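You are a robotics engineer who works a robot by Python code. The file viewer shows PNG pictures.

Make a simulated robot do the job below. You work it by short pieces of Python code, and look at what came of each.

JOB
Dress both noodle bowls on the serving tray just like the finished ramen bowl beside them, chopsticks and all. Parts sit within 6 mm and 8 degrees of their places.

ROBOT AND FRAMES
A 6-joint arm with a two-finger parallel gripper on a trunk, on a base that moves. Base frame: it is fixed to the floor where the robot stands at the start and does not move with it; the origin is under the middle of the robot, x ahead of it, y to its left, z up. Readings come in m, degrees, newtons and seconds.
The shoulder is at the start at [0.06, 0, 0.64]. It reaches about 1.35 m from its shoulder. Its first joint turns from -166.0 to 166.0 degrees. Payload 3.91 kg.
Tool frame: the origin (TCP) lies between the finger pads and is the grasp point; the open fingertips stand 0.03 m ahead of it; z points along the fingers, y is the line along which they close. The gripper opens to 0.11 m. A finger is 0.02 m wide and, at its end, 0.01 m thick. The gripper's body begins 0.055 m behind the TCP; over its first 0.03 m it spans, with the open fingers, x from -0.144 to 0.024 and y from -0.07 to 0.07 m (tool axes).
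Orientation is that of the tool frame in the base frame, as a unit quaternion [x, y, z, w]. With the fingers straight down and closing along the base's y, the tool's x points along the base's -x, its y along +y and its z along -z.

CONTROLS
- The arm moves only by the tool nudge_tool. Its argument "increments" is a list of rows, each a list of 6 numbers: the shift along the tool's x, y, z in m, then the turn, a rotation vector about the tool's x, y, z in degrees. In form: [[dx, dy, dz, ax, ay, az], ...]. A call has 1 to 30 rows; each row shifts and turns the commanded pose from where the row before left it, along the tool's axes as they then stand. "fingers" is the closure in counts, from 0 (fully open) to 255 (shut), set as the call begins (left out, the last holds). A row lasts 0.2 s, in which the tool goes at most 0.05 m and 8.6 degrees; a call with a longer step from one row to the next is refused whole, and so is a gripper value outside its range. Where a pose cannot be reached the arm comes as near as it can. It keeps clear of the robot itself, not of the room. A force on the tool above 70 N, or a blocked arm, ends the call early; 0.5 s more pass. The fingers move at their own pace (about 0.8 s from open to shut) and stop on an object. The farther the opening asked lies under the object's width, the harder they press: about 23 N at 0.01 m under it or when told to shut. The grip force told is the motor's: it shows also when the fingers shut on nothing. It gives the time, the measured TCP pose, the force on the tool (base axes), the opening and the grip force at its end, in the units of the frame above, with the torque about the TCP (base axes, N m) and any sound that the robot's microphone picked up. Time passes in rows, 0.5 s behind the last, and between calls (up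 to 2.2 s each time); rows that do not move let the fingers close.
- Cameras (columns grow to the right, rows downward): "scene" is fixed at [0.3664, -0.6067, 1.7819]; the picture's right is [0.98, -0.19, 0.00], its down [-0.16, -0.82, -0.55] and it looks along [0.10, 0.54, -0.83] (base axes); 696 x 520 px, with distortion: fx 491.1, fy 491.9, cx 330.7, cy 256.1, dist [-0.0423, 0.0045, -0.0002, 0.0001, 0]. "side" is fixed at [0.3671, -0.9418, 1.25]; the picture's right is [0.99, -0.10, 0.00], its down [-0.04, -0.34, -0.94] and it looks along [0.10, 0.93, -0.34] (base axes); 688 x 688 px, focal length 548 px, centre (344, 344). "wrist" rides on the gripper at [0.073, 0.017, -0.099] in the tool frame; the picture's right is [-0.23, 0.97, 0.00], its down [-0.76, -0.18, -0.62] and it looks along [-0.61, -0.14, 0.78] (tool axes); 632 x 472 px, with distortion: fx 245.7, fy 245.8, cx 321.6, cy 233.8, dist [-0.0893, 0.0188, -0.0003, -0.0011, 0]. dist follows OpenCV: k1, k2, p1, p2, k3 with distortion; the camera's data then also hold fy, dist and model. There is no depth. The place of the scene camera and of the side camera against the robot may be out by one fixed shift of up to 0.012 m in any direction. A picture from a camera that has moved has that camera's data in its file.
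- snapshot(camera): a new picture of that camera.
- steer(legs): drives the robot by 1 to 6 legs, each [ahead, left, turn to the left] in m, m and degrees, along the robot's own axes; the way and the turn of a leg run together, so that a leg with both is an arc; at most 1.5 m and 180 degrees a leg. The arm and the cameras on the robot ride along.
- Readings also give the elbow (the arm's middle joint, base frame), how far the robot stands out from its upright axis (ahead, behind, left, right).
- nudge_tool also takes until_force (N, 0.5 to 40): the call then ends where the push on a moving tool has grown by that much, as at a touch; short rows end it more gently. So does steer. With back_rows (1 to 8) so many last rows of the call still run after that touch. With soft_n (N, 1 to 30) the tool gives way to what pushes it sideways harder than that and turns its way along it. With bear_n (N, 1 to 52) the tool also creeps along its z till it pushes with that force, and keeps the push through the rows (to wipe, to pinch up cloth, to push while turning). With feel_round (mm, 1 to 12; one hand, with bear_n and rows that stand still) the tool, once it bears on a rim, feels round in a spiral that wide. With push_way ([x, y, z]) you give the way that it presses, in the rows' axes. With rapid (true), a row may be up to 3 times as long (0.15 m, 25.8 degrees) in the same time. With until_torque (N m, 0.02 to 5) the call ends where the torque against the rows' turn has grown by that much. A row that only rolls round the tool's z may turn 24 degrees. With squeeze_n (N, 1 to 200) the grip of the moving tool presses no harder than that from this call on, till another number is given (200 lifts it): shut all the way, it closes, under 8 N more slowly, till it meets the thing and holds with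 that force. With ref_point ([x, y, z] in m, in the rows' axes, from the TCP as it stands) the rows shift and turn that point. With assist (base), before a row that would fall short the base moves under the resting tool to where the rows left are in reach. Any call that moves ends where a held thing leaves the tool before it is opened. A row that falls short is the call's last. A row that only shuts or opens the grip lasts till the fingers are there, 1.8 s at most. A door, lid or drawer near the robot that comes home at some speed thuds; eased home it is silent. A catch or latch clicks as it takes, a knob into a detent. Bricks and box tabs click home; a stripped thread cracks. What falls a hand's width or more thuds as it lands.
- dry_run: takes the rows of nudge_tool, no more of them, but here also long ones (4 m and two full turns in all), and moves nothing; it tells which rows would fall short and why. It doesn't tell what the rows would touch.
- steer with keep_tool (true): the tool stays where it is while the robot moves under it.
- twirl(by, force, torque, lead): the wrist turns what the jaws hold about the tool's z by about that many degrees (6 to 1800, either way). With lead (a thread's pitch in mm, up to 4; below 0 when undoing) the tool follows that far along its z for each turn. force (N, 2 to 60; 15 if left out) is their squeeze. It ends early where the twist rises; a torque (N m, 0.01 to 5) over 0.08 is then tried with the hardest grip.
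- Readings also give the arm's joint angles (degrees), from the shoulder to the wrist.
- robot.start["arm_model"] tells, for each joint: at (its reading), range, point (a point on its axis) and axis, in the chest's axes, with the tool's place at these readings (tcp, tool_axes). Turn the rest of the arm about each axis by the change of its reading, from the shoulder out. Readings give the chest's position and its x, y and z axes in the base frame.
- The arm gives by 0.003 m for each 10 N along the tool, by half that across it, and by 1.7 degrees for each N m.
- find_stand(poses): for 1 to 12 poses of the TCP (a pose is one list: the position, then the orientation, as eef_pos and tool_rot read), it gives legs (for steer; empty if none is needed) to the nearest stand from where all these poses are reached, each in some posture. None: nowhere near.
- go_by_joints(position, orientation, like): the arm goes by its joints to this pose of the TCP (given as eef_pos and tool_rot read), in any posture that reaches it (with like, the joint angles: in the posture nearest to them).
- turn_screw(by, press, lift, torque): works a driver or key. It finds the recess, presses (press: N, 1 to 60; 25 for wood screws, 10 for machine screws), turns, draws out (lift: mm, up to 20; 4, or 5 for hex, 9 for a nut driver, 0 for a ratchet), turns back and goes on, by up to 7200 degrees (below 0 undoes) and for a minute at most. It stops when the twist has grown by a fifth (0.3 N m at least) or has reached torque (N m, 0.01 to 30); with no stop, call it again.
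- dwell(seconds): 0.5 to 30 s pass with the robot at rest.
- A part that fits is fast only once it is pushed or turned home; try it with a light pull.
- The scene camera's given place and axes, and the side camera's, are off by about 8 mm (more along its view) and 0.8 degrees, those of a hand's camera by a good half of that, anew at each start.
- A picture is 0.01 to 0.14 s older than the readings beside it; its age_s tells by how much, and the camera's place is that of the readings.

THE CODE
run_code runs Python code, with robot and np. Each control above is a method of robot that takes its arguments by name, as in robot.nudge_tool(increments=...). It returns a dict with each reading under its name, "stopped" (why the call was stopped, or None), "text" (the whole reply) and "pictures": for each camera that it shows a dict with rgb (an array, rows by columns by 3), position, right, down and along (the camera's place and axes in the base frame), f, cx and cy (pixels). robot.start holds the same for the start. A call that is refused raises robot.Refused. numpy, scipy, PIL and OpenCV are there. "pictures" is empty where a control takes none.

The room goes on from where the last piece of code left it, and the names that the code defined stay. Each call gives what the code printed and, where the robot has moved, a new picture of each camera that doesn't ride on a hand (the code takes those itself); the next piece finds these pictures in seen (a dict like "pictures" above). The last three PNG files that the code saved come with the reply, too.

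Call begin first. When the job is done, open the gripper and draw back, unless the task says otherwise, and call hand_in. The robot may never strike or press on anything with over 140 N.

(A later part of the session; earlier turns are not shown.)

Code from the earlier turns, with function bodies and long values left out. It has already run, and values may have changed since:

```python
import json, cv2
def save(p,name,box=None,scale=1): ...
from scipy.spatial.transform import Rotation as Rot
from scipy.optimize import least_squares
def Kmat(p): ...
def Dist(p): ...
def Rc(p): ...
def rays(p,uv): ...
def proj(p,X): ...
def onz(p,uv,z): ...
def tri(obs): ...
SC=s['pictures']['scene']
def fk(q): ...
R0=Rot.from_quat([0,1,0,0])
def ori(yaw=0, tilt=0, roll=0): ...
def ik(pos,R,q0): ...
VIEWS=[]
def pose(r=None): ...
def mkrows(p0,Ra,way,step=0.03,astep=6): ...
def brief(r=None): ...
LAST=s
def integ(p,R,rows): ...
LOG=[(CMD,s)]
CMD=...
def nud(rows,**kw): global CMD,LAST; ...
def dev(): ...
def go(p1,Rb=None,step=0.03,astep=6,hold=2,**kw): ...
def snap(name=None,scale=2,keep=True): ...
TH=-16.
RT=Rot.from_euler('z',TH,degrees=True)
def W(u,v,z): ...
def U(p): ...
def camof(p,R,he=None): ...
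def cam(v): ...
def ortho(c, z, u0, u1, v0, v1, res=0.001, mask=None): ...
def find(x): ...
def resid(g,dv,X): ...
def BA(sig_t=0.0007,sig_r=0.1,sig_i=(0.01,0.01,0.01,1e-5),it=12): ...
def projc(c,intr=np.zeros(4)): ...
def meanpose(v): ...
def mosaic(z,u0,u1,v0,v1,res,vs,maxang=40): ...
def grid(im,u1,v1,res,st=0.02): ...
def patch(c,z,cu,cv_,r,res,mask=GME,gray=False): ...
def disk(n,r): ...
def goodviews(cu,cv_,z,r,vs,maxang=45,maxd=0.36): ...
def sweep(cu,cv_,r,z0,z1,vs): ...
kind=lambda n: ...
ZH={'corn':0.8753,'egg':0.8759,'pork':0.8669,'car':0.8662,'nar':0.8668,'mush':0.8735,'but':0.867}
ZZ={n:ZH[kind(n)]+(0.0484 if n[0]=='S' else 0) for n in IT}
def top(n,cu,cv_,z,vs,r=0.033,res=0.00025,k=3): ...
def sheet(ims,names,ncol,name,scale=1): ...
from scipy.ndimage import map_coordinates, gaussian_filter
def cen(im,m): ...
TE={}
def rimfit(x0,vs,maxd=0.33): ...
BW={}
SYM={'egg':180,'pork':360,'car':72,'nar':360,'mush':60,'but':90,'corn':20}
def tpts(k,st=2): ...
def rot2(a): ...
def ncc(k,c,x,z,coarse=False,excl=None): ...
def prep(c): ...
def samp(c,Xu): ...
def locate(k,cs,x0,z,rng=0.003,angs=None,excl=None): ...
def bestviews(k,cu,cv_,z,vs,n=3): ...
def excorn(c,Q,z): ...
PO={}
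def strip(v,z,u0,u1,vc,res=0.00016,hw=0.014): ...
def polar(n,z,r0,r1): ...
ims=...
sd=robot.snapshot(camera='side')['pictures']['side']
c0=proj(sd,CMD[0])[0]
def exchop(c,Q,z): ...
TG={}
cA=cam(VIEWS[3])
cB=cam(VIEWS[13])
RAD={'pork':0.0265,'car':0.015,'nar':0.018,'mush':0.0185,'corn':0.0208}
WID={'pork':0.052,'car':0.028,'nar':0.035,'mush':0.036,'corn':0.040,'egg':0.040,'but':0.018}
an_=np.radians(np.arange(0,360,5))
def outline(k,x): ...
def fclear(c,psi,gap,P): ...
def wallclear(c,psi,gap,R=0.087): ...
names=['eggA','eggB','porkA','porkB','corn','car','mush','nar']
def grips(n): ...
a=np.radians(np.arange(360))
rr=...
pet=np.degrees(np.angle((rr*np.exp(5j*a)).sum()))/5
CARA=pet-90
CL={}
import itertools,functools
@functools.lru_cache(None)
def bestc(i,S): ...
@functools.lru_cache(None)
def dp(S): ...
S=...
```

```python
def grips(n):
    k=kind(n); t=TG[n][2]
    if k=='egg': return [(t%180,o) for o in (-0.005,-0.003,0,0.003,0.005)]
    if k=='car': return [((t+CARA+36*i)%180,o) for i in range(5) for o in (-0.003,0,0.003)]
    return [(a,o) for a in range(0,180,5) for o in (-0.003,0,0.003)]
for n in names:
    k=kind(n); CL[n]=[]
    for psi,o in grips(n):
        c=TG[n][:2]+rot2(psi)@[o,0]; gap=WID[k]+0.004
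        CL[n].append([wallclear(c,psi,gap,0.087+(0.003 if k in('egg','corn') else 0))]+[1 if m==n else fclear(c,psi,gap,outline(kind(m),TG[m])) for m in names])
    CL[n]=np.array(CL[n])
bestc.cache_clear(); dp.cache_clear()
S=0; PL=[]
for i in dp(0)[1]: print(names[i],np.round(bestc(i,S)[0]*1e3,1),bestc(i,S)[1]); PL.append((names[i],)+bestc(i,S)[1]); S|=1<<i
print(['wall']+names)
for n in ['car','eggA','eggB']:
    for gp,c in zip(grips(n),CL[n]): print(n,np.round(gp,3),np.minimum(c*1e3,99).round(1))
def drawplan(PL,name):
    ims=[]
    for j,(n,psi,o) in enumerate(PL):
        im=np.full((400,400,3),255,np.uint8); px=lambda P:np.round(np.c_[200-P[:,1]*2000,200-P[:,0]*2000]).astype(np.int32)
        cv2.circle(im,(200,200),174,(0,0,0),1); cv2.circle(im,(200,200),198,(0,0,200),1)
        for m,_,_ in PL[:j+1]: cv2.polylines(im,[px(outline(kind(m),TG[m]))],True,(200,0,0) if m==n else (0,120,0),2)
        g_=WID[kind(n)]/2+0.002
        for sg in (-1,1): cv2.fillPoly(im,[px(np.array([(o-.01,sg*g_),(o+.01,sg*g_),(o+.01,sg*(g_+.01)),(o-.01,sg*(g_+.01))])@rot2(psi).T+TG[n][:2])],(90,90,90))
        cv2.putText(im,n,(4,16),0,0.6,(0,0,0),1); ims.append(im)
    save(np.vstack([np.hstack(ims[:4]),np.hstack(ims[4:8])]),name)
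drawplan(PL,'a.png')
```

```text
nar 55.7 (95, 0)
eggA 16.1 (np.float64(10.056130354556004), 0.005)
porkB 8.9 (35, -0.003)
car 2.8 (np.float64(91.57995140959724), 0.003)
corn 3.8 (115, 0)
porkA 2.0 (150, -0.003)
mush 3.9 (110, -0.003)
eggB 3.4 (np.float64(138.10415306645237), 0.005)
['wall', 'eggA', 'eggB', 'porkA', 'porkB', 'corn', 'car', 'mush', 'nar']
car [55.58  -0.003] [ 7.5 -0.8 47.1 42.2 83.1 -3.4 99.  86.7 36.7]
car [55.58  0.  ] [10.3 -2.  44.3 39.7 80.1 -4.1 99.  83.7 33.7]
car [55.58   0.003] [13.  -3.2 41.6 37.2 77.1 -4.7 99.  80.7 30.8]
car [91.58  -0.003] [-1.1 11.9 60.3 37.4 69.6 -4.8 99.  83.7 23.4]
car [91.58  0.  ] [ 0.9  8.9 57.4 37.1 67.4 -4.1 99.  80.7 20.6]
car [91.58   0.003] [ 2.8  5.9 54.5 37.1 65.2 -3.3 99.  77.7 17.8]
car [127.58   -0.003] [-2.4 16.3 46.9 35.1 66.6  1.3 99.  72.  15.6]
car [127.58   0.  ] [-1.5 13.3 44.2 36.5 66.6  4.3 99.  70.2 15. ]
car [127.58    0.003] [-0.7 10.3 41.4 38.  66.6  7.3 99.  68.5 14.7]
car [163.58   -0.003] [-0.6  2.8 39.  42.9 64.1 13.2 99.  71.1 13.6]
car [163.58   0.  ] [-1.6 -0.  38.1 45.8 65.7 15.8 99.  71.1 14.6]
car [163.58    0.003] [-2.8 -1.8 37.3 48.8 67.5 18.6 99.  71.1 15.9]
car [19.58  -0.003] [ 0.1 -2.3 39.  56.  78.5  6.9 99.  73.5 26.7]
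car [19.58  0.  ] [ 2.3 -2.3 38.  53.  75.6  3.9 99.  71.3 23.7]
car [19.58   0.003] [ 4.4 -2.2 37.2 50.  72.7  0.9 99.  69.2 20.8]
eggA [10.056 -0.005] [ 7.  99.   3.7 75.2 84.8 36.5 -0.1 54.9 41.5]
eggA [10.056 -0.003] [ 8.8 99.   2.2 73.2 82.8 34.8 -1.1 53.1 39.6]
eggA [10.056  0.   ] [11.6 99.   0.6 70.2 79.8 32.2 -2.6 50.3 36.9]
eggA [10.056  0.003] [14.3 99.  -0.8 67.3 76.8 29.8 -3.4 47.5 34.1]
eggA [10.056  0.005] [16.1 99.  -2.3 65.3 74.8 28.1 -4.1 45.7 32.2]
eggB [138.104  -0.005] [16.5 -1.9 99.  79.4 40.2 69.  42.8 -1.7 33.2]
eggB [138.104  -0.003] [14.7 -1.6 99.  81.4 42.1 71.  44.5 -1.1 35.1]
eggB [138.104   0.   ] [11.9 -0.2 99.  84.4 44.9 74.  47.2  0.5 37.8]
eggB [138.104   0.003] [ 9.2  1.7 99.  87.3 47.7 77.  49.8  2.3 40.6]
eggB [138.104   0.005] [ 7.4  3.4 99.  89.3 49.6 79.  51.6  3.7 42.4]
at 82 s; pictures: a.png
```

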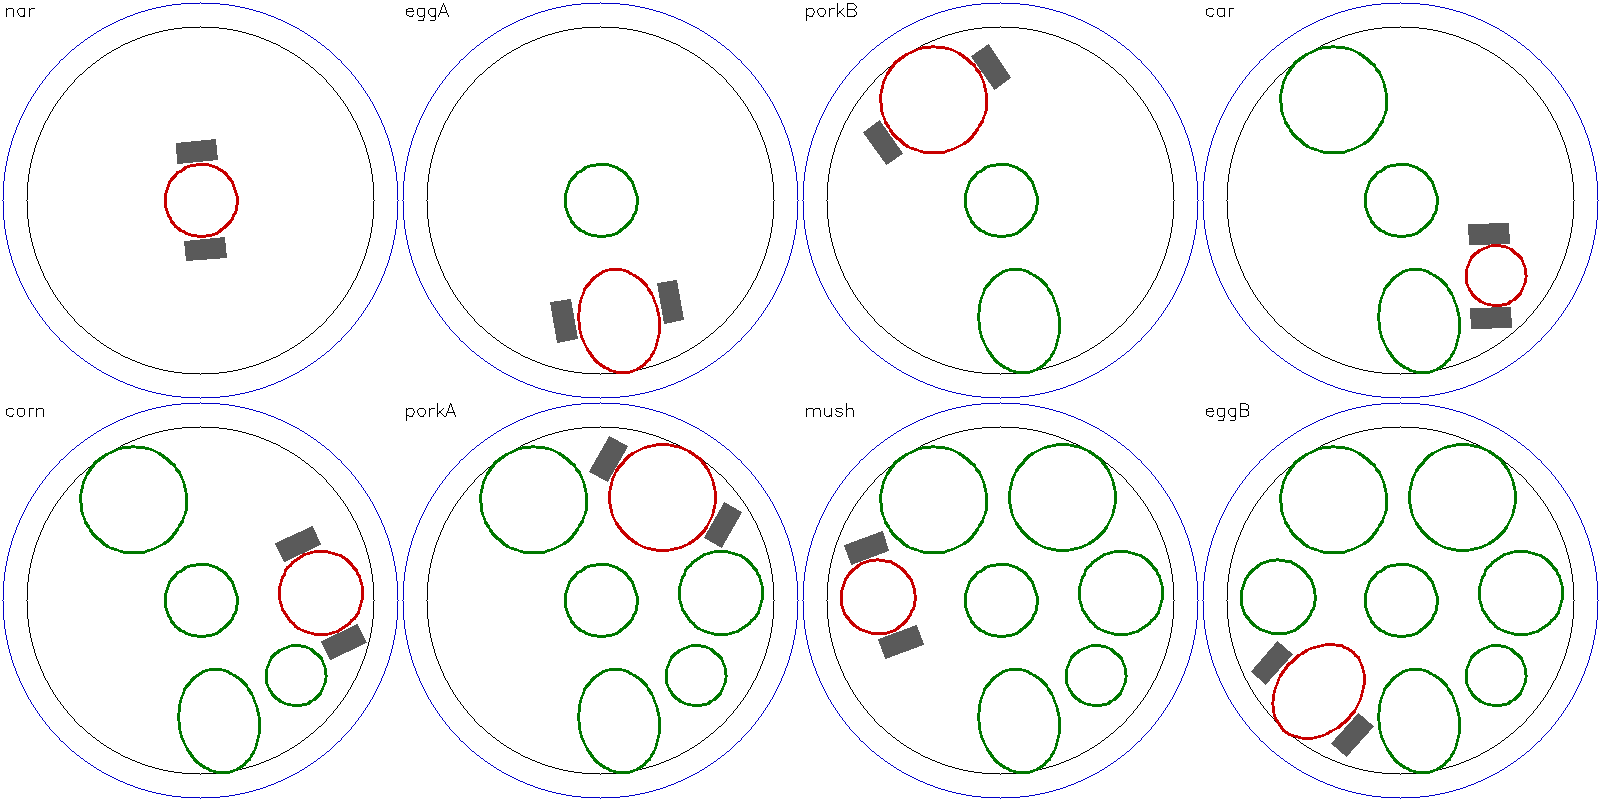

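```python
ORDER=['porkA','porkB','car','nar','mush','corn','eggA','eggB','but']
POSTS=np.array([(0.8095,0.3505),(0.868,0.353),(0.807,0.52),(0.865,0.52)])
def postclear(c,psi):
    q=(POSTS-c)@rot2(psi); a=np.maximum(np.maximum(q[:,0]-0.15,-0.03-q[:,0]),0); b=np.maximum(abs(q[:,1])-0.07,0)
    return np.hypot(a,b).min()
def options(t,b,src,placed,left):
    k=kind(t); T=TG[t]; out=[]
    if k=='egg': G=[(T[2],o) for o in ([-0.004] if t=='eggA' else [0.004])]; G=[(G[0][0]+180*i,G[0][1]*(-1)**i) for i in (-1,0,1)]
    elif k=='car': G=[(T[2]+CARA+36*i,0) for i in range(-6,9)]
    elif k=='but': G=[(T[2]+90*i,0) for i in range(-1,4)]
    else: G=[(a,0) for a in range(-130,131,5)]
    if t=='eggB': G=[(a,-o) for a,o in G]
    for pq,o in G:
        if abs(pq)>140: continue
        c=T[:2]+rot2(pq)@[o,0]; gap=WID[k]+0.004
        cq=1 if k=='but' else min([wallclear(c,pq,gap,0.087+(0.004 if k in('egg','corn') else 0))]+[fclear(c,pq,gap,outline(kind(m),TG[m]))+(0.004 if k in('egg','corn') and kind(m) in('car','pork','nar') else 0) for m in placed])
        pc=postclear(c+BW[b][:2],pq)
        if pc<0.02: continue
        for j in range(-int(720/SYM[k]),int(720/SYM[k])+1):
            pp=pq-(T[2]-PO[src][2])+j*SYM[k]
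            if abs(pp)>125: continue
            cp=PO[src][:2]+rot2(pp)@[o,0]
            cl=min([1]+[fclear(cp,pp,WID[k]+0.009,outline(kind(m),PO[m])) for m in left if m!=src])
            cost=np.exp(-cq/0.003)+np.exp(-cl/0.003)+2e-4*abs(pp-pq)+0.02*(abs(pp)/125)**2+0.02*(abs(pq)/125)**2+0.02*np.exp(-(pc-0.02)/0.02)
            out.append((cost,src,pp,pq,o,cl,cq,pc))
    return min(out) if out else (9,src)
left=[n for n in PO if n[0]!='S']; PLAN=[]
for i,t in enumerate(ORDER):
    for b in '21':
        o=min(options(t,b,m,ORDER[:i],left) for m in left if kind(m)==kind(t)); left.remove(o[1]); PLAN.append((t,b)+o[1:5])
        print(t,b,o[1],'pick %.1f place %.1f off %.3f'%o[2:5],'clear',np.round(np.array(o[5:])*1e3,1))
drawplan([(p[0],p[4],p[5]) for p in PLAN if p[1]=='1'][:8],'a.png')
BODY=np.array([(80,944),(200,750),(205,725),(275,606),(990,500),(1084,625),(1080,650),(1264,870),(1264,944)])//2
def fmask(gap,grow=1,draw=None):
    c=camof(np.zeros(3),Rot.identity()); m=np.full((472,632),255,np.uint8); cv2.fillPoly(m,[BODY],0)
    for sg in (-1,1):
        for th,z0,z1,w in [(0.0105,0.03,0.0,0.01),(0.016,0.003,-0.045,0.01),(0.019,-0.043,-0.06,0.012)]:
            P=[(x,sg*(gap/2+y),z) for x in (-w,w) for y in (0,th) for z in (z0,z1)]
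            h=cv2.convexHull(np.round(proj(c,P)*16).astype(np.int32)); cv2.fillPoly(m,[h],0,shift=4)
            if draw is not None: cv2.polylines(draw,[h*3+16],True,(0,255,255),1,shift=4)
    return cv2.erode(m,np.ones((2*grow+1,2*grow+1),np.uint8))
v=snap(keep=False); im=cv2.resize(v['rgb'],None,fx=3,fy=3,interpolation=cv2.INTER_CUBIC); fmask(v['gap'],draw=im); save(im,'b.png',(450,400,1550,1000))
```

```text
porkA 2 pork0 pick 33.7 place 130.0 off 0.000 clear [23.8 -1.3 99.2]
porkA 1 pork3 pick -78.7 place -30.0 off 0.000 clear [ 10.9   6.6 133.5]
porkB 2 pork1 pick -34.9 place -130.0 off 0.000 clear [10.7 -0.4 87.3]
porkB 1 pork2 pick 104.5 place -130.0 off 0.000 clear [  9.3  -0.4 129.8]
car 2 car0 pick 63.8 place 55.6 off 0.000 clear [20.  10.3 93.1]
car 1 car1 pick 112.1 place 55.6 off 0.000 clear [ 16.8  10.3 123. ]
nar 2 nar0 pick 96.1 place 0.0 off 0.000 clear [36.5 14.  44.6]
nar 1 nar1 pick -90.4 place 0.0 off 0.000 clear [15.9 14.  67.9]
mush 2 mush0 pick -41.2 place -75.0 off 0.000 clear [49.9  3.5 98.5]
mush 1 mush1 pick -49.5 place -75.0 off 0.000 clear [ 15.    3.5 130.7]
corn 2 corn1 pick -47.9 place -60.0 off 0.000 clear [179.3   1.5  73.7]
corn 1 corn0 pick -7.7 place -60.0 off 0.000 clear [ 24.    1.5 188.2]
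eggA 2 egg1 pick 3.9 place 10.1 off -0.004 clear [ 23.5   3.4 115.4]
eggA 1 egg2 pick -24.7 place 10.1 off -0.004 clear [ 13.8   3.4 127.5]
eggB 2 egg3 pick -63.7 place -41.9 off -0.004 clear [ 92.4   2.5 107.4]
eggB 1 egg0 pick -68.9 place -41.9 off -0.004 clear [ 16.6   2.5 149.8]
but 2 but1 pick 6.6 place 1.5 off 0.000 clear [ 303.7 1000.    42.1]
but 1 but0 pick -29.3 place 1.5 off 0.000 clear [1000.  1000.   116.1]
at 82 s; pictures: a.png, b.png
```

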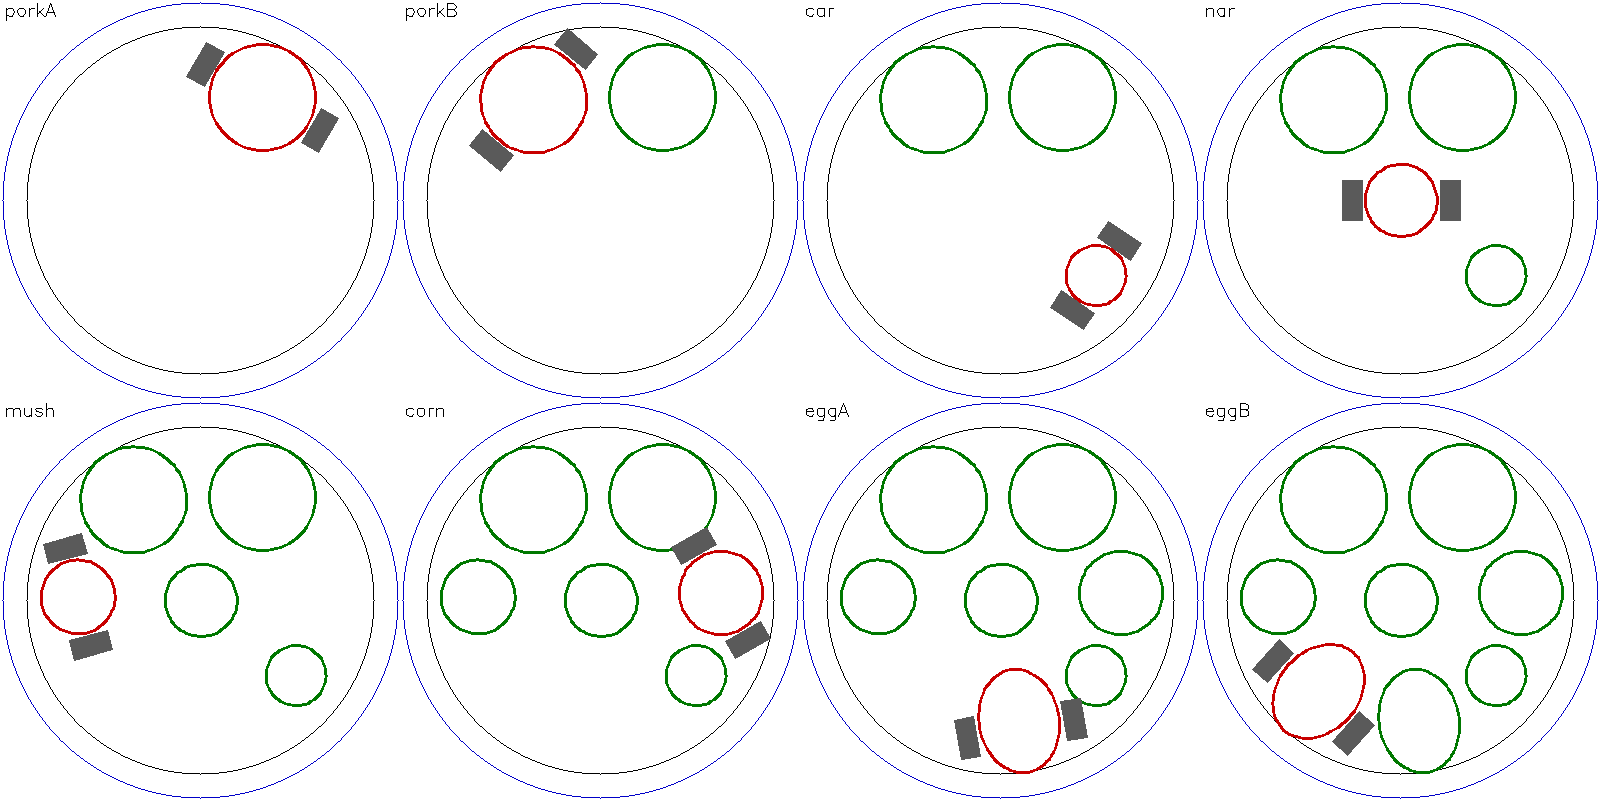

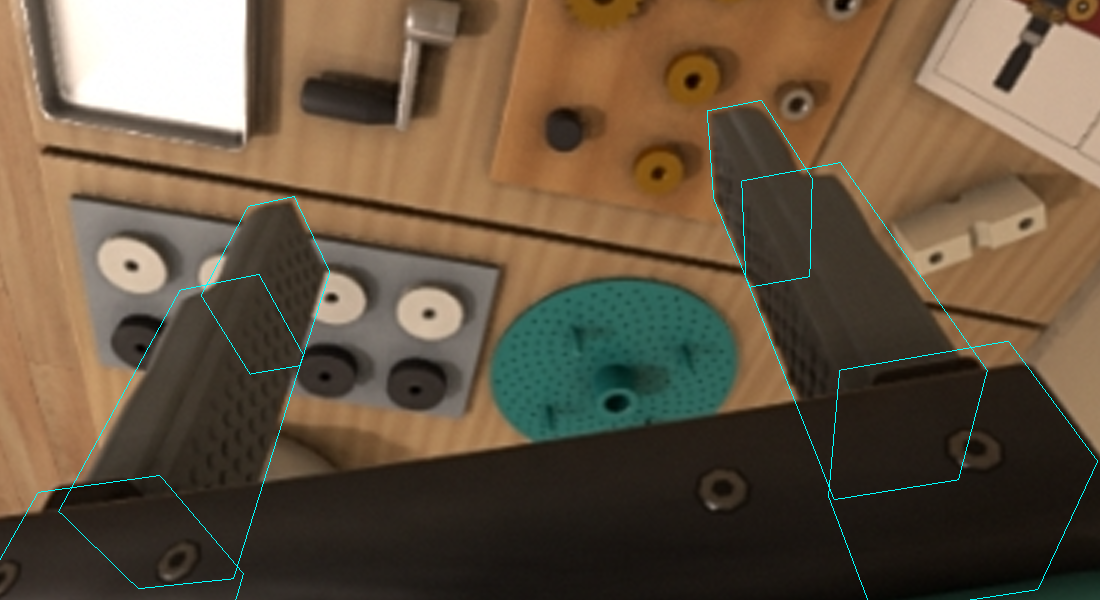

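```python
pp=U(onz(SC,[(488,102),(510.5,104),(499,153),(522,156)],1.008)); print(pp)
print(U(onz(cam(VIEWS[2]),[(604,294),(595,333)],1.008)))
def snap(name=None,scale=2,keep=False):
    r=robot.snapshot(camera='wrist')
    p=dict(r['pictures']['wrist']); p['eef']=np.array(LAST['eef_pos']); p['quat']=np.array(LAST['tool_rot']); p['q']=LAST['joint angles']; p['gap']=LAST['finger_gap']; p['cmd']=CMD
    p['fit']=meanpose(p)
    if keep: VIEWS.append(p)
    if name: save(p,name,None,scale)
    return p
def camm(v):
    c=cam(v); c['mask']=fmask(v['gap']); return c
def cnt(gap): return int(np.clip(round(255*(1-gap/0.11)),0,255))
go(W(0.45,-0.1,1.08),ori(TH-20,0),fingers=cnt(0.012))
go(W(0.447,0.055,0.93),ori(TH,0)); print(dev())
go(W(0.447,0.055,0.897),ori(TH,0)); print(dev(),brief())
r=nud([[0,0,0.0005,0,0,0]]*30,until_force=3); print(r['text'])
```

```text
[[0.8127 0.5103 1.008 ]
 [0.8667 0.5084 1.008 ]
 [0.821  0.3377 1.008 ]
 [0.8713 0.3333 1.008 ]]
[[0.8012 0.5229 1.008 ]
 [0.8567 0.524  1.008 ]]
dev mm [-0.5 -1.9  1.1] deg [ 0.08 -0.24 -0.33] fk [-3.  -2.6  3.6]
dev mm [-2.8 -2.5  1.5] deg [ 0.2  -0.26 -0.33] fk [-4.  -2.4  3. ] pos [ 0.442  -0.0728  0.8985] rpy [  0.26  -0.19 -16.33] F [0.6, 0.3, -0.8] gap 0.0122 grip 0.0 stop None
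t: 94.7
eef_pos: [0.4439, -0.0727, 0.8876]
tool_rot: [0.142, 0.99, 0.001, 0.002]
wrist_force: [-0.1, -0.1, 0.4]
wrist_torque: [-0.01, 0.0, 0.04]
finger_gap: 0.0122
grasp_force: 0.1
joint angles: [10.6, -18.8, 0.0, 126.5, 0.0, 72.1, 5.7]
elbow: [-0.0873, 0.0297, 1.2173]
joints allow a turn about the tool's z of: [160.0, -170.0]
robot x, y, heading: [-0.0011, 0.0029, -0.2]
stands out: [0.576, 0.305, 0.305, 0.305]
chest position: [0.0598, -0.0002, 0.6399]
chest axes: [[1.0, 0.0, -0.0014], [0.0, 1.0, 0.0001], [0.0014, -0.0001, 1.0]]
stopped in row 25: the force on the tool changed by as much as was asked; the commanded pose now lies on the row's line, as far along as the tool got
at 95 s; pictures: scene, side
```

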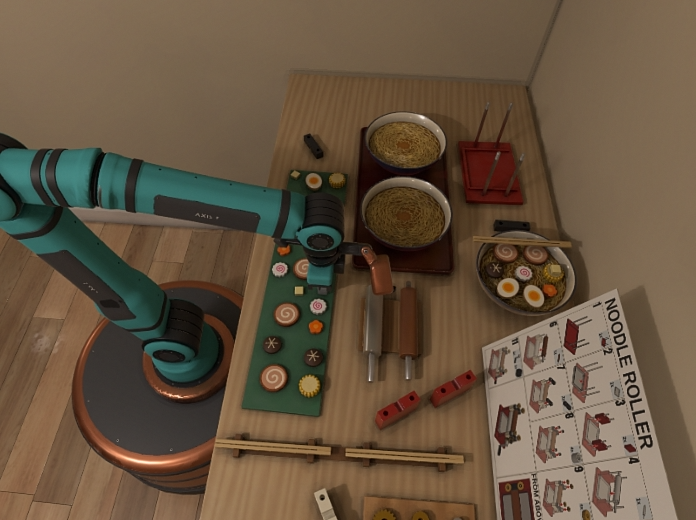

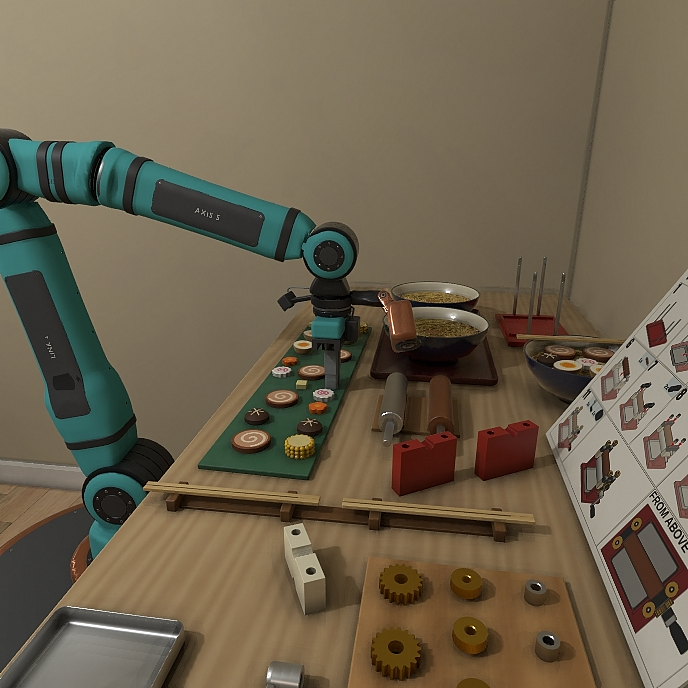

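```python
v=snap(); print(v['fit'][0], CMD[0])
off=np.mean([np.array(r['eef_pos'])-c[0] for c,r in LOG[1:-1]],0); print('mean offset',off, np.std([np.array(r['eef_pos'])-c[0] for c,r in LOG[1:-1]],0))
p=CMD[0]+off; p[2]=v['fit'][0][2]; CMD=(p,CMD[1])
def nud(rows,**kw):
    global LAST,CMD
    r=robot.nudge_tool(increments=rows,**kw); LAST=r
    if r['stopped']:
        pts=[CMD]
        for row in rows:
            for _ in range(5): pts.append(integ(*pts[-1],[list(np.array(row)/5)]))
        CMD=min(pts,key=lambda c:np.linalg.norm(c[0]-r['eef_pos']))
    else: CMD=integ(*CMD,rows)
    LOG.append((CMD,r)); return r
def vis(v,n):
    x,sc=locate(kind(n),[camm(v)],PO[n][:2],ZZ[n],angs=[PO[n][2]]); return x,sc
go(CMD[0]+[0,0,0.03],fingers=cnt(0.062))
for d in [None,(0.002,0,0),(0,0.002,0),(0,0,0.002),(0,0,0),(-0.001,-0.001,0),(0,0,0.02),(0,0,-0.02),(0,0,0.02),(0,0,-0.02)]:
    if d is None: go(W(0.4017,0.0958,0.925),ori(TH-35))
    else: go(CMD[0]+d)
    v=snap(); x,sc=vis(v,'pork1'); true=v['fit'][0]-W(*(x[:2]-PO['pork1'][:2]),0)
    print(d,'reading-cmd',((v['fit'][0]-CMD[0])*1e3).round(1),'vision-cmd',((true-CMD[0])*1e3).round(1)[:2],round(x[2],1),round(sc,3),dev())
save(v,'a.png',None,2)
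```

```text
[ 0.4438 -0.0718  0.8878] [ 0.4448 -0.0703  0.882 ]
mean offset [-0.0016 -0.0017  0.0012] [0.0012 0.0014 0.0014]
None reading-cmd [ 2.8 -0.   0.7] vision-cmd [2.1 0.1] 219.4 0.784 dev mm [ 1.9 -0.8  0.6] deg [ 0.1  -0.05 -0.18] fk [-0.8 -0.5  2.1]
(0.002, 0, 0) reading-cmd [ 1.3 -0.7  0.6] vision-cmd [ 2.1 -0.1] 219.1 0.796 dev mm [ 0.8 -0.8 -0. ] deg [ 0.1  -0.05 -0.18] fk [-0.5 -0.6  2.8]
(0, 0.002, 0) reading-cmd [1.8 0.2 1.1] vision-cmd [2.4 0.5] 219.8 0.796 dev mm [1.5 0.5 0.3] deg [ 0.1  -0.05 -0.18] fk [-0.4 -0.1  2.8]
(0, 0, 0.002) reading-cmd [2.7 0.  0.1] vision-cmd [3.5 0. ] 218.6 0.829 dev mm [ 2.9 -0.1  1.1] deg [ 0.1  -0.05 -0.18] fk [ 0.4 -0.2  2.1]
(0, 0, 0) reading-cmd [2.7 0.  0. ] vision-cmd [3.5 0. ] 218.9 0.828 dev mm [ 2.9 -0.1  1. ] deg [ 0.1  -0.05 -0.18] fk [ 0.4 -0.2  2.1]
(-0.001, -0.001, 0) reading-cmd [2.6 1.  1.1] vision-cmd [3.1 0.9] 219.4 0.811 dev mm [1.3 1.2 1.3] deg [ 0.1  -0.05 -0.18] fk [0.8 0.2 2.7]
(0, 0, 0.02) reading-cmd [2.2 0.  0.3] vision-cmd [ 2.7 -0.1] 220.5 0.984 dev mm [2.3 0.4 0.7] deg [ 0.1  -0.05 -0.18] fk [ 0.  -0.3  1.7]
(0, 0, -0.02) reading-cmd [ 3.8  0.8 -0.1] vision-cmd [4.2 0.8] 219.2 0.819 dev mm [ 3.3  1.  -0.6] deg [ 0.1  -0.05 -0.18] fk [1.3 0.2 2.1]
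(0, 0, 0.02) reading-cmd [ 3.6  1.8 -0.1] vision-cmd [3.9 1.6] 220.8 0.986 dev mm [ 3.8  2.3 -0.1] deg [ 0.1  -0.05 -0.18] fk [1.6 0.8 1.4]
(0, 0, -0.02) reading-cmd [ 2.6  1.8 -0.4] vision-cmd [2.9 0.8] 218.7 0.809 dev mm [ 1.8  2.1 -0.5] deg [ 0.1  -0.05 -0.18] fk [0.3 0.3 1.7]
at 104 s; pictures: scene, side, a.png
```

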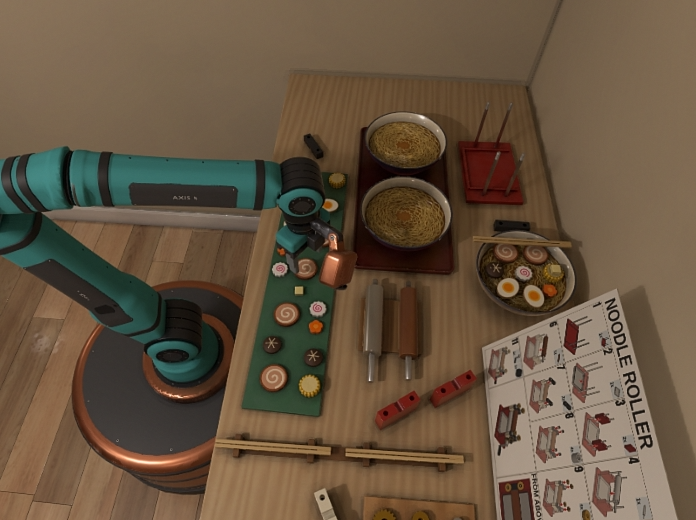

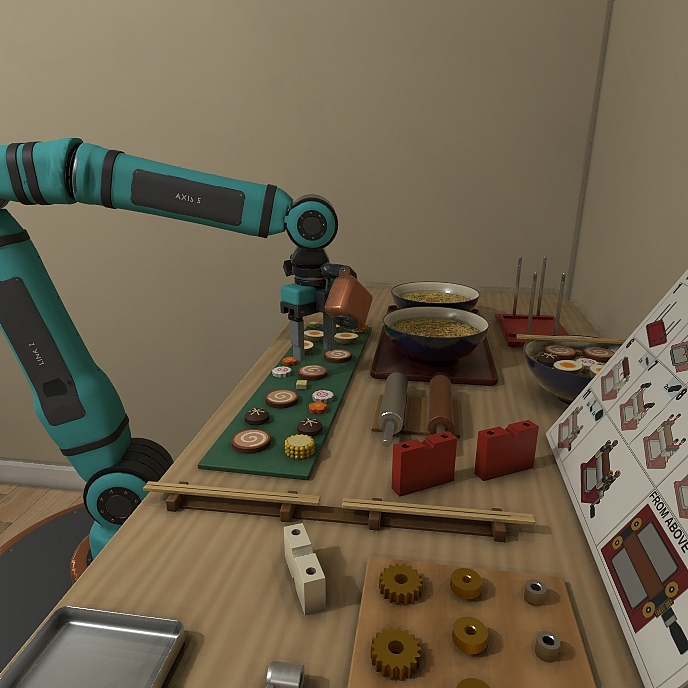

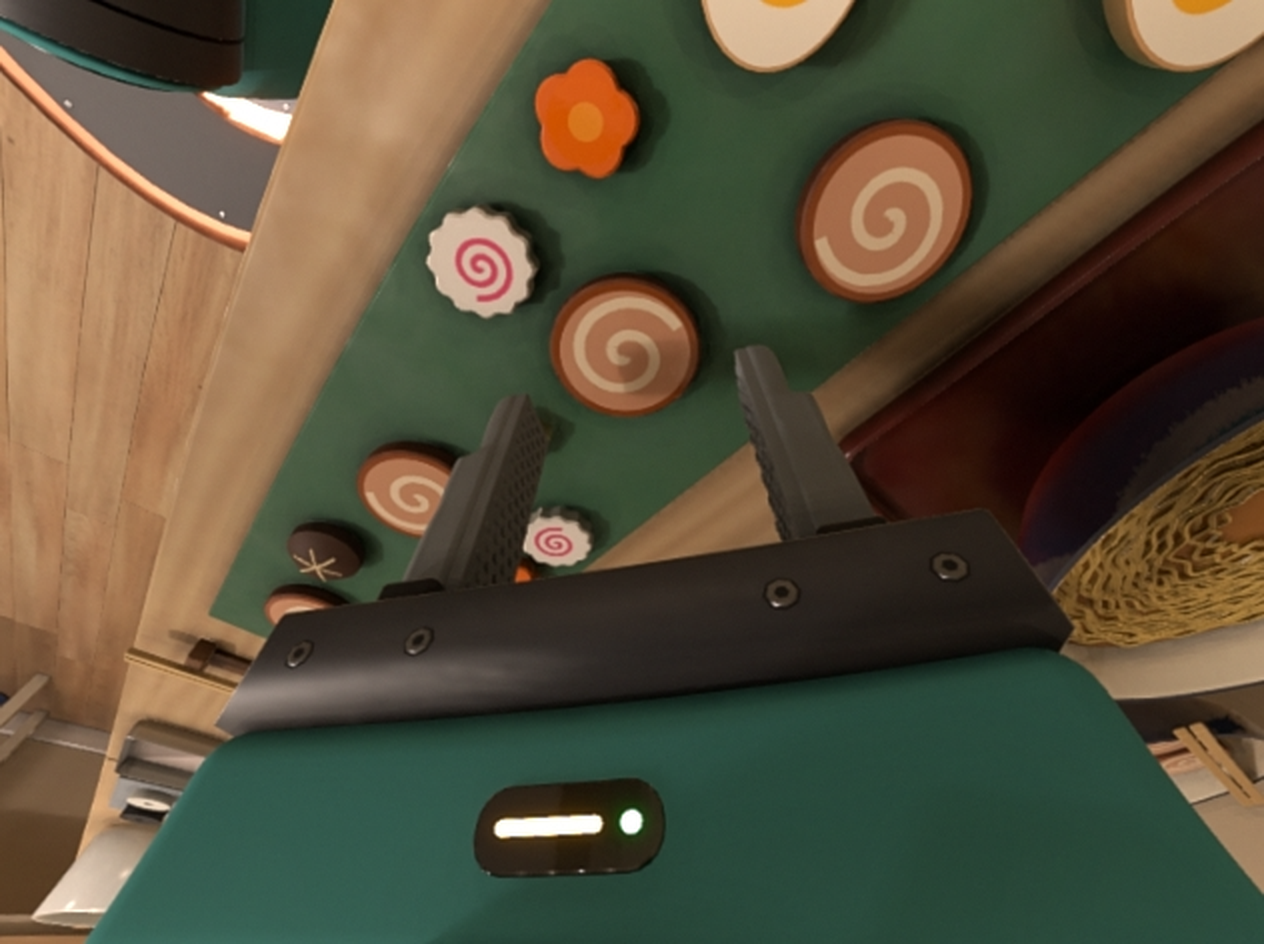

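```python
POSTS=np.array([(0.8095,0.3505),(0.868,0.353),(0.8025,0.523),(0.857,0.524)])
def postclear(c,psi):
    q=(POSTS-c)@rot2(psi); a=np.maximum(np.maximum(q[:,0]-0.146,-0.03-q[:,0]),0); b=np.maximum(abs(q[:,1])-0.052,0)
    return np.hypot(a,b).min()
left=[n for n in PO if n[0]!='S']; PLAN=[]
for i,t in enumerate(ORDER):
    for b in '21':
        o=min(options(t,b,m,ORDER[:i],left) for m in left if kind(m)==kind(t)); left.remove(o[1]); PLAN.append((t,b)+o[1:5])
        print(t,b,o[1],'pick %.1f place %.1f off %.3f'%o[2:5],'clear',np.round(np.array(o[5:])*1e3,1))
ZB=0.8877; ZBED=ZB+0.0533; ZC=1.005
TIPH={'pork':0.002,'car':0.002,'nar':0.002,'but':0.002,'mush':0.002,'corn':0.0115,'egg':0.011}
def yawof(R): return (R*R0.inv()).as_euler('xyz',degrees=True)[2]-TH
def travel(u,v,z,psi,**kw):
    # up, across (turning through the short-safe side), down
    p=CMD[0]; y0=yawof(CMD[1]); tgt=W(u,v,max(ZC,z)); top_=np.r_[p[:2],max(ZC,p[2])]
    way=[(top_,CMD[1])] if top_[2]-p[2]>1e-4 else []
    n=max(1,int(np.ceil(abs(psi-y0)/60)))
    way+=[(top_+(tgt-top_)*(i+1)/n,ori(TH+y0+(psi-y0)*(i+1)/n)) for i in range(n)]
    way+=[(W(u,v,z),ori(TH+psi))]
    q,c=ik(W(u,v,z),ori(TH+psi),[0,0,0,100,0,80,16-psi]); assert abs(q[6])<168 and q[1]<26,q
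    rows=mkrows(*CMD,way[:-1],0.025,6)+[[0.]*6]+mkrows(*way[-2],way[-1:],0.015,6)+[[0.]*6]*2
    while rows:
        r=nud(rows[:30],**kw); rows=rows[30:]
        if r['stopped']: print(r['text']); raise RuntimeError('stopped')
def rel(d,dyaw=0,step=0.004,hold=2,**kw):
    rows=mkrows(*CMD,[(CMD[0]+RT.apply(d),Rot.from_euler('z',dyaw,degrees=True)*CMD[1])],step,4)+[[0.]*6]*hold
    assert len(rows)<=30
    return nud(rows,**kw)
def wrap(a,s): return (a+s/2)%s-s/2
H={}
def pick(src,psi,o,sq=7,extra=0.009,zb=None):
    k=kind(src); x=PO[src]; zb=zb or ZB; zg=zb+TIPH[k]; ztop=ZH[k]+zb-ZB
    c=x[:2]+rot2(psi)@[o,0]
    travel(*c,max(zg+0.03,ztop+0.045),psi,fingers=cnt(WID[k]+extra))
    v=snap(); y,sc=locate(k,[camm(v)],x[:2],ztop,angs=[x[2]]); print(src,'seen off map by',((y-x)*[1e3,1e3,1]).round(1),round(sc,2))
    assert sc>0.6 and np.linalg.norm(y[:2]-x[:2])<0.004 
    me=U(v['fit'][0]); d=np.r_[y[:2]+rot2(psi)@[o,0]-me[:2],zg-me[2]]
    rel([d[0],d[1],0],hold=0)
    r=rel([0,0,d[2]+0.003],step=0.004,hold=1,until_force=4)
    assert not r['stopped'],r['text']
    v=snap(); me=U(v['fit'][0]); y2,sc=locate(k,[camm(v)],y[:2],ztop,angs=[y[2]])
    d=np.r_[y2[:2]+rot2(psi)@[o,0]-me[:2],zg-me[2]]
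    if sc<0.6 or np.linalg.norm(d[:2])>0.0025: print('no 2nd fix',sc,d); d[:2]=0
    r=rel(d,step=0.001,hold=1,until_force=3)
    if r['stopped']: print('touched on the way down'); rel([0,0,0.0012])
    r=nud([[0.]*6]*6,fingers=255,squeeze_n=sq)
    v=snap(); me=U(v['fit'][0]); print('grip',r['finger_gap'],r['grasp_force'],'F',r['wrist_force'],'tip height',round((me[2]-zb)*1e3,1))
    H.clear(); H.update(k=k,src=src,dz=ztop-me[2],tip=me[2]-zb,xy=np.array([-o,0.]),a=y[2]-psi)
    assert abs(r['finger_gap']-WID[k])<0.006
    r=rel([0,0,0.025],step=0.004); assert not r['stopped'],r['text']
    v=snap('h.png'); inhand(v); H['gap']=LAST['finger_gap']
def inhand(v):
    k=H['k']; me=U(v['fit'][0]); psi=yawof(v['fit'][1])
    y,sc=locate(k,[camm(v)],me[:2]+rot2(psi)@H['xy'],me[2]+H['dz'],angs=H['a']+psi+np.array([-8,0,8]))
    xy=(y[:2]-me[:2])@rot2(psi); print('  in hand',(xy*1e3).round(1),'turn',round(y[2]-psi-H['a'],1),'score',round(sc,2),'gap',LAST['finger_gap'])
    H.setdefault('obs',[]).append((sc,xy,y[2]-psi))
    return sc,xy,y[2]-psi
t,b,src,pp,pq,o=PLAN[0]
pick(src,pp,o)
```

```text
porkA 2 pork0 pick 33.7 place 130.0 off 0.000 clear [ 23.8  -1.3 115.7]
porkA 1 pork3 pick -78.7 place -30.0 off 0.000 clear [ 10.9   6.6 151.5]
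porkB 2 pork2 pick -80.5 place 45.0 off 0.000 clear [ 8.7  1.7 24.8]
porkB 1 pork1 pick -34.9 place -130.0 off 0.000 clear [ 10.7  -0.4 129.8]
car 2 car0 pick 63.8 place 55.6 off 0.000 clear [ 20.   10.3 104.4]
car 1 car1 pick 112.1 place 55.6 off 0.000 clear [ 16.8  10.3 131.5]
nar 2 nar0 pick 96.1 place 0.0 off 0.000 clear [36.5 14.  46. ]
nar 1 nar1 pick -90.4 place 0.0 off 0.000 clear [15.9 14.  84.8]
mush 2 mush0 pick -41.2 place -75.0 off 0.000 clear [ 49.9   3.5 115.1]
mush 1 mush1 pick -49.5 place -75.0 off 0.000 clear [ 15.    3.5 148.7]
corn 2 corn1 pick -47.9 place -60.0 off 0.000 clear [179.3   1.5  91.7]
corn 1 corn0 pick -7.7 place -60.0 off 0.000 clear [ 24.    1.5 206. ]
eggA 2 egg1 pick 3.9 place 10.1 off -0.004 clear [ 23.5   3.4 117.5]
eggA 1 egg2 pick -24.7 place 10.1 off -0.004 clear [ 13.8   3.4 134.7]
eggB 2 egg3 pick -63.7 place -41.9 off -0.004 clear [ 92.4   2.5 124.2]
eggB 1 egg0 pick -68.9 place -41.9 off -0.004 clear [ 16.6   2.5 167.8]
but 2 but1 pick 6.6 place 1.5 off 0.000 clear [ 303.7 1000.    46.1]
but 1 but0 pick -29.3 place 1.5 off 0.000 clear [1000.  1000.   134.3]
pork0 seen off map by [0.7 0.  0.4] 0.99
grip 0.0531 6.3 F [0.7, -0.1, -0.9] tip height -0.1
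  in hand [ 0.2 -0. ] turn -2.2 score 0.95 gap 0.0531
at 117 s; pictures: scene, side, h.png
```

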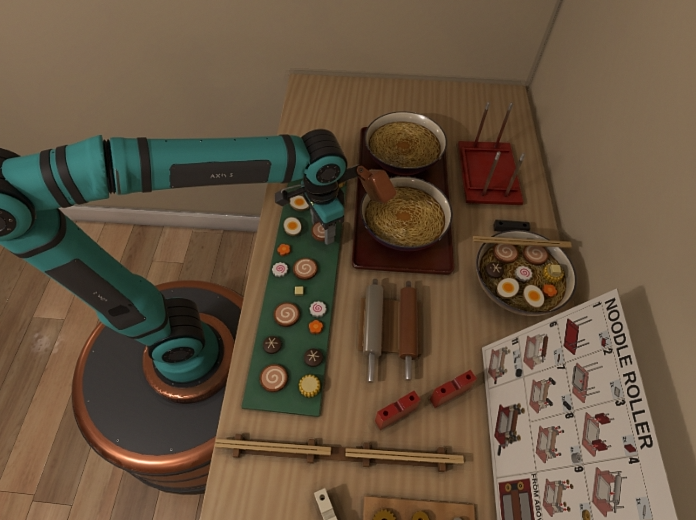

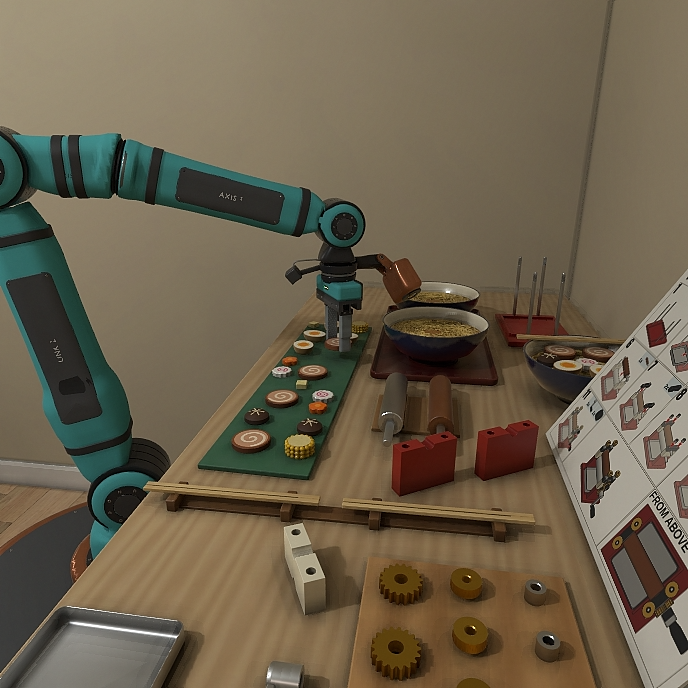

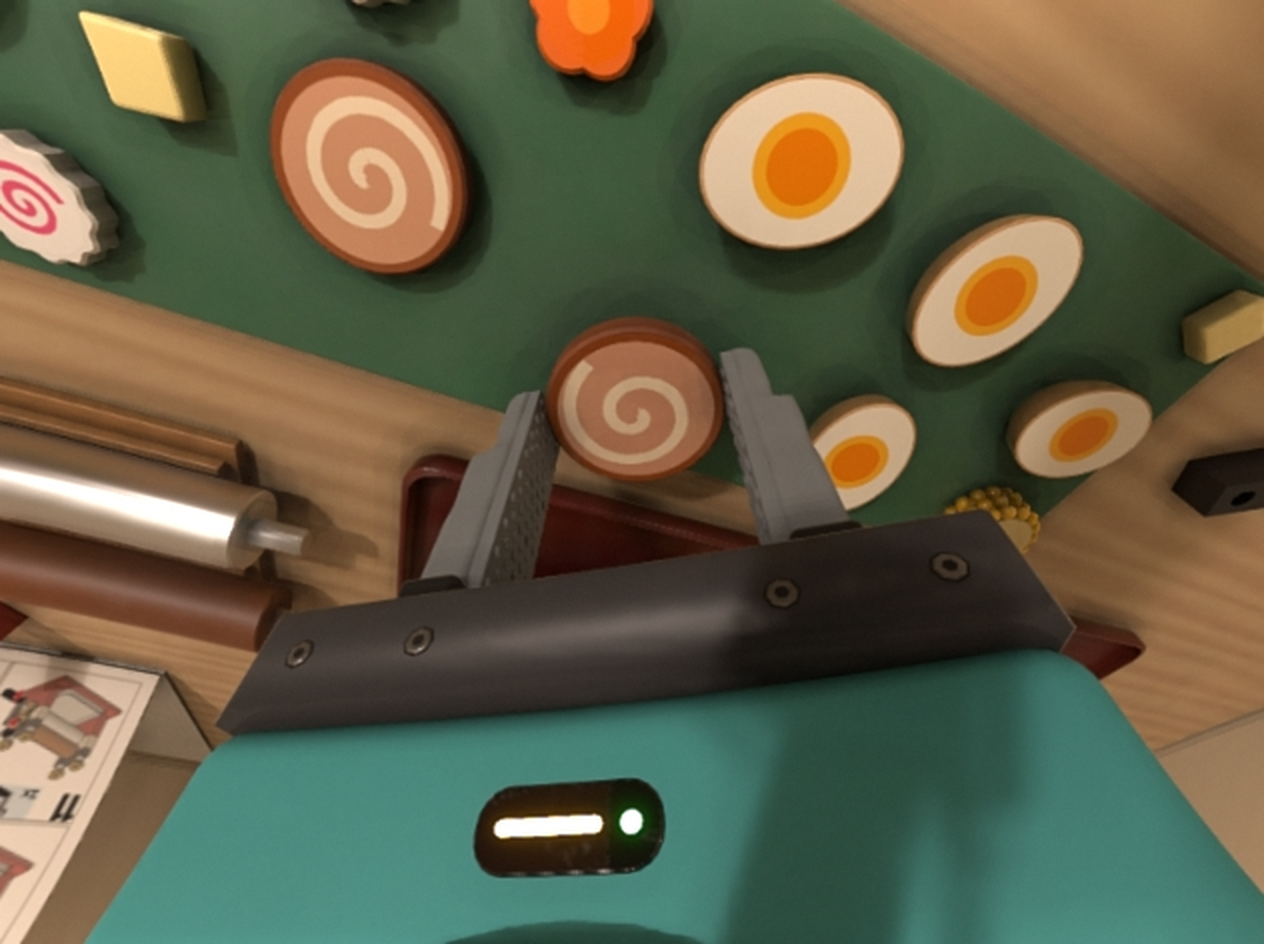

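```python
def rimrel(v,b):
    c=camm(v); x=BW[b].copy(); pc=U(c['position'])
    for wd in (0.005,0.003):
        an=np.radians(np.arange(0,360,3)); rr=np.arange(-wd,wd,0.0002)+x[3]
        P=np.stack([x[0]+np.cos(an)[:,None]*rr,x[1]+np.sin(an)[:,None]*rr,np.full((len(an),len(rr)),x[2])],2)
        val,ok=samp(c,P.reshape(-1,3)); val=val.reshape(len(an),-1,3); ok=ok.reshape(len(an),-1).all(1)
        gI=gaussian_filter(val[...,0],(0,2),order=(0,1),mode='nearest'); Q=[];A=[]
        for a in np.where(ok)[0]:
            j=gI[a].argmin(); d=P[a,j]-pc; rad=np.array([np.cos(an[a]),np.sin(an[a])])
            if d[:2]@rad/-d[2]<-0.3 or gI[a,j]>-3 or j<2 or j>len(rr)-3: continue
            Q.append(P[a,j,:2]);A.append(rad)
        if len(Q)<8: return np.zeros(2),0
        Q=np.array(Q)
        o=least_squares(lambda y:np.r_[(np.hypot(*(Q-y).T)-x[3])*1e3,(y-BW[b][:2])*1e3*0.7],x[:2],loss='cauchy',f_scale=0.4,x_scale=1e-3); x[:2]=o.x
    return x[:2]-BW[b][:2],len(Q)
def held():
    ob=[o for o in H['obs'] if o[0]>0.6] or [(1,H['xy'],H['a'])]
    w=np.array([1/(1.02-o[0])**2 for o in ob]); w/=w.sum()
    return sum(a*o[1] for a,o in zip(w,ob)),sum(a*o[2] for a,o in zip(w,ob))
def place(T,psi,zb,b=None,hover=0.027,op=0.0035,low=False,show=True):
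    k=H['k']; xy,a=held(); zg=zb+H['tip']
    def want(xy,a):
        ps=psi+(np.clip(wrap(T[2]-a-psi,SYM[k]),-8,8) if k!='corn' else 0); return T[:2]-rot2(ps)@xy,ps
    c,ps=want(xy,a)
    if low: go(W(*c,zg+hover),ori(TH+ps))
    else: travel(*c,zg+hover,ps)
    assert abs(LAST['finger_gap']-H['gap'])<0.002
    def fix():
        v=snap(); inhand(v); me=U(v['fit'][0]); c,ps=want(*held())
        e,n=rimrel(v,b) if b else (np.zeros(2),0)
        print('  rim off',(e*1e3).round(1),n,'tool off',((me[:2]-c-e)*1e3).round(1))
        assert np.linalg.norm(e)<0.0035
        return np.r_[c+e-me[:2],0],ps-yawof(v['fit'][1]),me
    d,dy,me=fix(); rel(d,dy,hold=0)
    r=rel([0,0,zg+0.005-me[2]],step=0.003,hold=1,until_force=3)
    assert not r['stopped'],r['text']
    d,dy,me=fix(); rel(d,0,step=0.001,hold=0)
    r=rel([0,0,zg-0.003-me[2]],step=0.0005,hold=0,until_force=2)
    v=snap(); me=U(v['fit'][0]); print('  down: touch',bool(r['stopped']),'height',round((me[2]-zg)*1e3,1),'F',r['wrist_force'])
    assert r['stopped'] and me[2]-zg<0.003
    r=nud([[0.]*6]*4,fingers=cnt(LAST['finger_gap']+op+0.0005)); print('  open',r['finger_gap'],r['grasp_force'],r['wrist_force'])
    rel([0,0,0.012],step=0.002,hold=0); rel([0,0,0.038],step=0.008)
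    v=snap('p.png' if show else None); e,n=rimrel(v,b) if b else (np.zeros(2),0)
    y,sc=locate(k,[camm(v)],T[:2],ZH[k]+zb-ZB,angs=T[2]+np.array([-8,0,8]))
    print('  RESULT err mm',((y[:2]-e-T[:2])*1e3).round(1),'deg',round(wrap(y[2]-T[2],SYM[k]),1),'score',round(sc,2),'rim',(e*1e3).round(1),n)
    return y
y=place(PO['pork0'],33.7,ZB,low=True); PO['pork0']=y
def options(t,b,src,placed,left):
    k=kind(t); T=TG[t]; out=[]
    if k=='egg': o=-0.004 if t=='eggA' else 0.004; a=T[2]%180; G=[(a+180*i,o*(-1)**i) for i in (-1,0,1)]
    elif k=='car': G=[(T[2]+CARA+36*i,0) for i in range(-6,9)]
    elif k=='but': G=[(T[2]+90*i,0) for i in range(-1,4)]
    else: G=[(a,0) for a in range(-130,161,5)]
    for pq,o in G:
        if pq>160 or pq<-122: continue
        c=T[:2]+rot2(pq)@[o,0]; gap=WID[k]+0.004
        cq=1 if k=='but' else min([wallclear(c,pq,gap,0.087+(0.004 if k in('egg','corn') else 0))]+[fclear(c,pq,gap,outline(kind(m),TG[m]))+(0.004 if k in('egg','corn') and kind(m) in('car','pork','nar') else 0) for m in placed])
        pc=postclear(c+BW[b][:2],pq)
        if pc<0.02: continue
        for j in range(-int(720/SYM[k]),int(720/SYM[k])+1):
            pp=pq-(T[2]-PO[src][2])+j*SYM[k]
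            if abs(pp)>125: continue
            cp=PO[src][:2]+rot2(pp)@[o,0]
            cl=min([1]+[fclear(cp,pp,WID[k]+0.009,outline(kind(m),PO[m])) for m in left if m!=src])
            cost=np.exp(-cq/0.003)+np.exp(-cl/0.003)+2e-4*abs(pp-pq)+0.02*(abs(pp)/125)**2+0.02*(abs(pq)/125)**2+0.02*np.exp(-(pc-0.02)/0.02)
            out.append((cost,src,pp,pq,o,cl,cq,pc))
    return min(out) if out else (9,src)
WID['pork']=0.053
ORDER=['nar','car','porkA','porkB','mush','corn','eggA','eggB','but']
FIX={('porkA','2'):'pork0',('porkA','1'):'pork1',('porkB','2'):'pork2',('porkB','1'):'pork3'}
left=[n for n in PO if n[0]!='S']; PLAN=[]
for i,t in enumerate(ORDER):
    for b in '21':
        o=min(options(t,b,m,ORDER[:i],left) for m in left if kind(m)==kind(t) and FIX.get((t,b),m)==m); left.remove(o[1]); PLAN.append((t,b)+o[1:5])
        print(t,b,o[1],'pick %.1f place %.1f off %.3f'%o[2:5],'clear',np.round(np.array(o[5:])*1e3,1))
```

```text
in hand [ 0.1 -0. ] turn -2.2 score 0.95 gap 0.0531
  rim off [0. 0.] 0 tool off [1.7 1.1]
  in hand [0.1 0. ] turn -2.4 score 0.95 gap 0.0531
  rim off [0. 0.] 0 tool off [ 0.6 -0.7]
  down: touch True height 1.6 F [-0.4, -0.8, 1.0]
  open 0.0573 0.0 [0.1, -0.2, 0.0]
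  RESULT err mm [0.2 0.6] deg 1.3 score 0.99 rim [0. 0.] 0
nar 2 nar1 pick -120.4 place -30.0 off 0.000 clear [11.5 55.5 78.5]
nar 1 nar0 pick 41.1 place -55.0 off 0.000 clear [  9.7  55.6 176.5]
car 2 car0 pick 63.8 place 55.6 off 0.000 clear [ 15.6  10.3 104.4]
car 1 car1 pick -31.9 place 55.6 off 0.000 clear [ 20.3  10.3 131.5]
porkA 2 pork0 pick 55.1 place 150.0 off 0.000 clear [ 13.2   6.4 108.7]
porkA 1 pork1 pick 65.7 place -30.0 off 0.000 clear [ 34.4   6.4 151.5]
porkB 2 pork2 pick -80.5 place 45.0 off 0.000 clear [35.3  1.4 24.8]
porkB 1 pork3 pick -9.3 place 40.0 off 0.000 clear [10.1  3.7 20.5]
mush 2 mush0 pick -41.2 place -75.0 off 0.000 clear [ 49.9   3.5 115.1]
mush 1 mush1 pick -49.5 place -75.0 off 0.000 clear [ 15.    3.5 148.7]
corn 2 corn1 pick -47.9 place -60.0 off 0.000 clear [179.3   1.5  91.7]
corn 1 corn0 pick -7.7 place -60.0 off 0.000 clear [ 24.    1.5 206. ]
eggA 2 egg1 pick 3.9 place 10.1 off -0.004 clear [ 23.5   3.4 117.5]
eggA 1 egg2 pick -24.7 place 10.1 off -0.004 clear [ 13.8   3.4 134.7]
eggB 2 egg3 pick -63.7 place -41.9 off -0.004 clear [ 92.4   2.5 124.2]
eggB 1 egg0 pick -68.9 place -41.9 off -0.004 clear [ 16.6   2.5 167.8]
but 2 but1 pick 6.6 place 1.5 off 0.000 clear [ 303.7 1000.    46.1]
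but 1 but0 pick -29.3 place 1.5 off 0.000 clear [1000.  1000.   134.3]
at 127 s; pictures: scene, side, p.png
```

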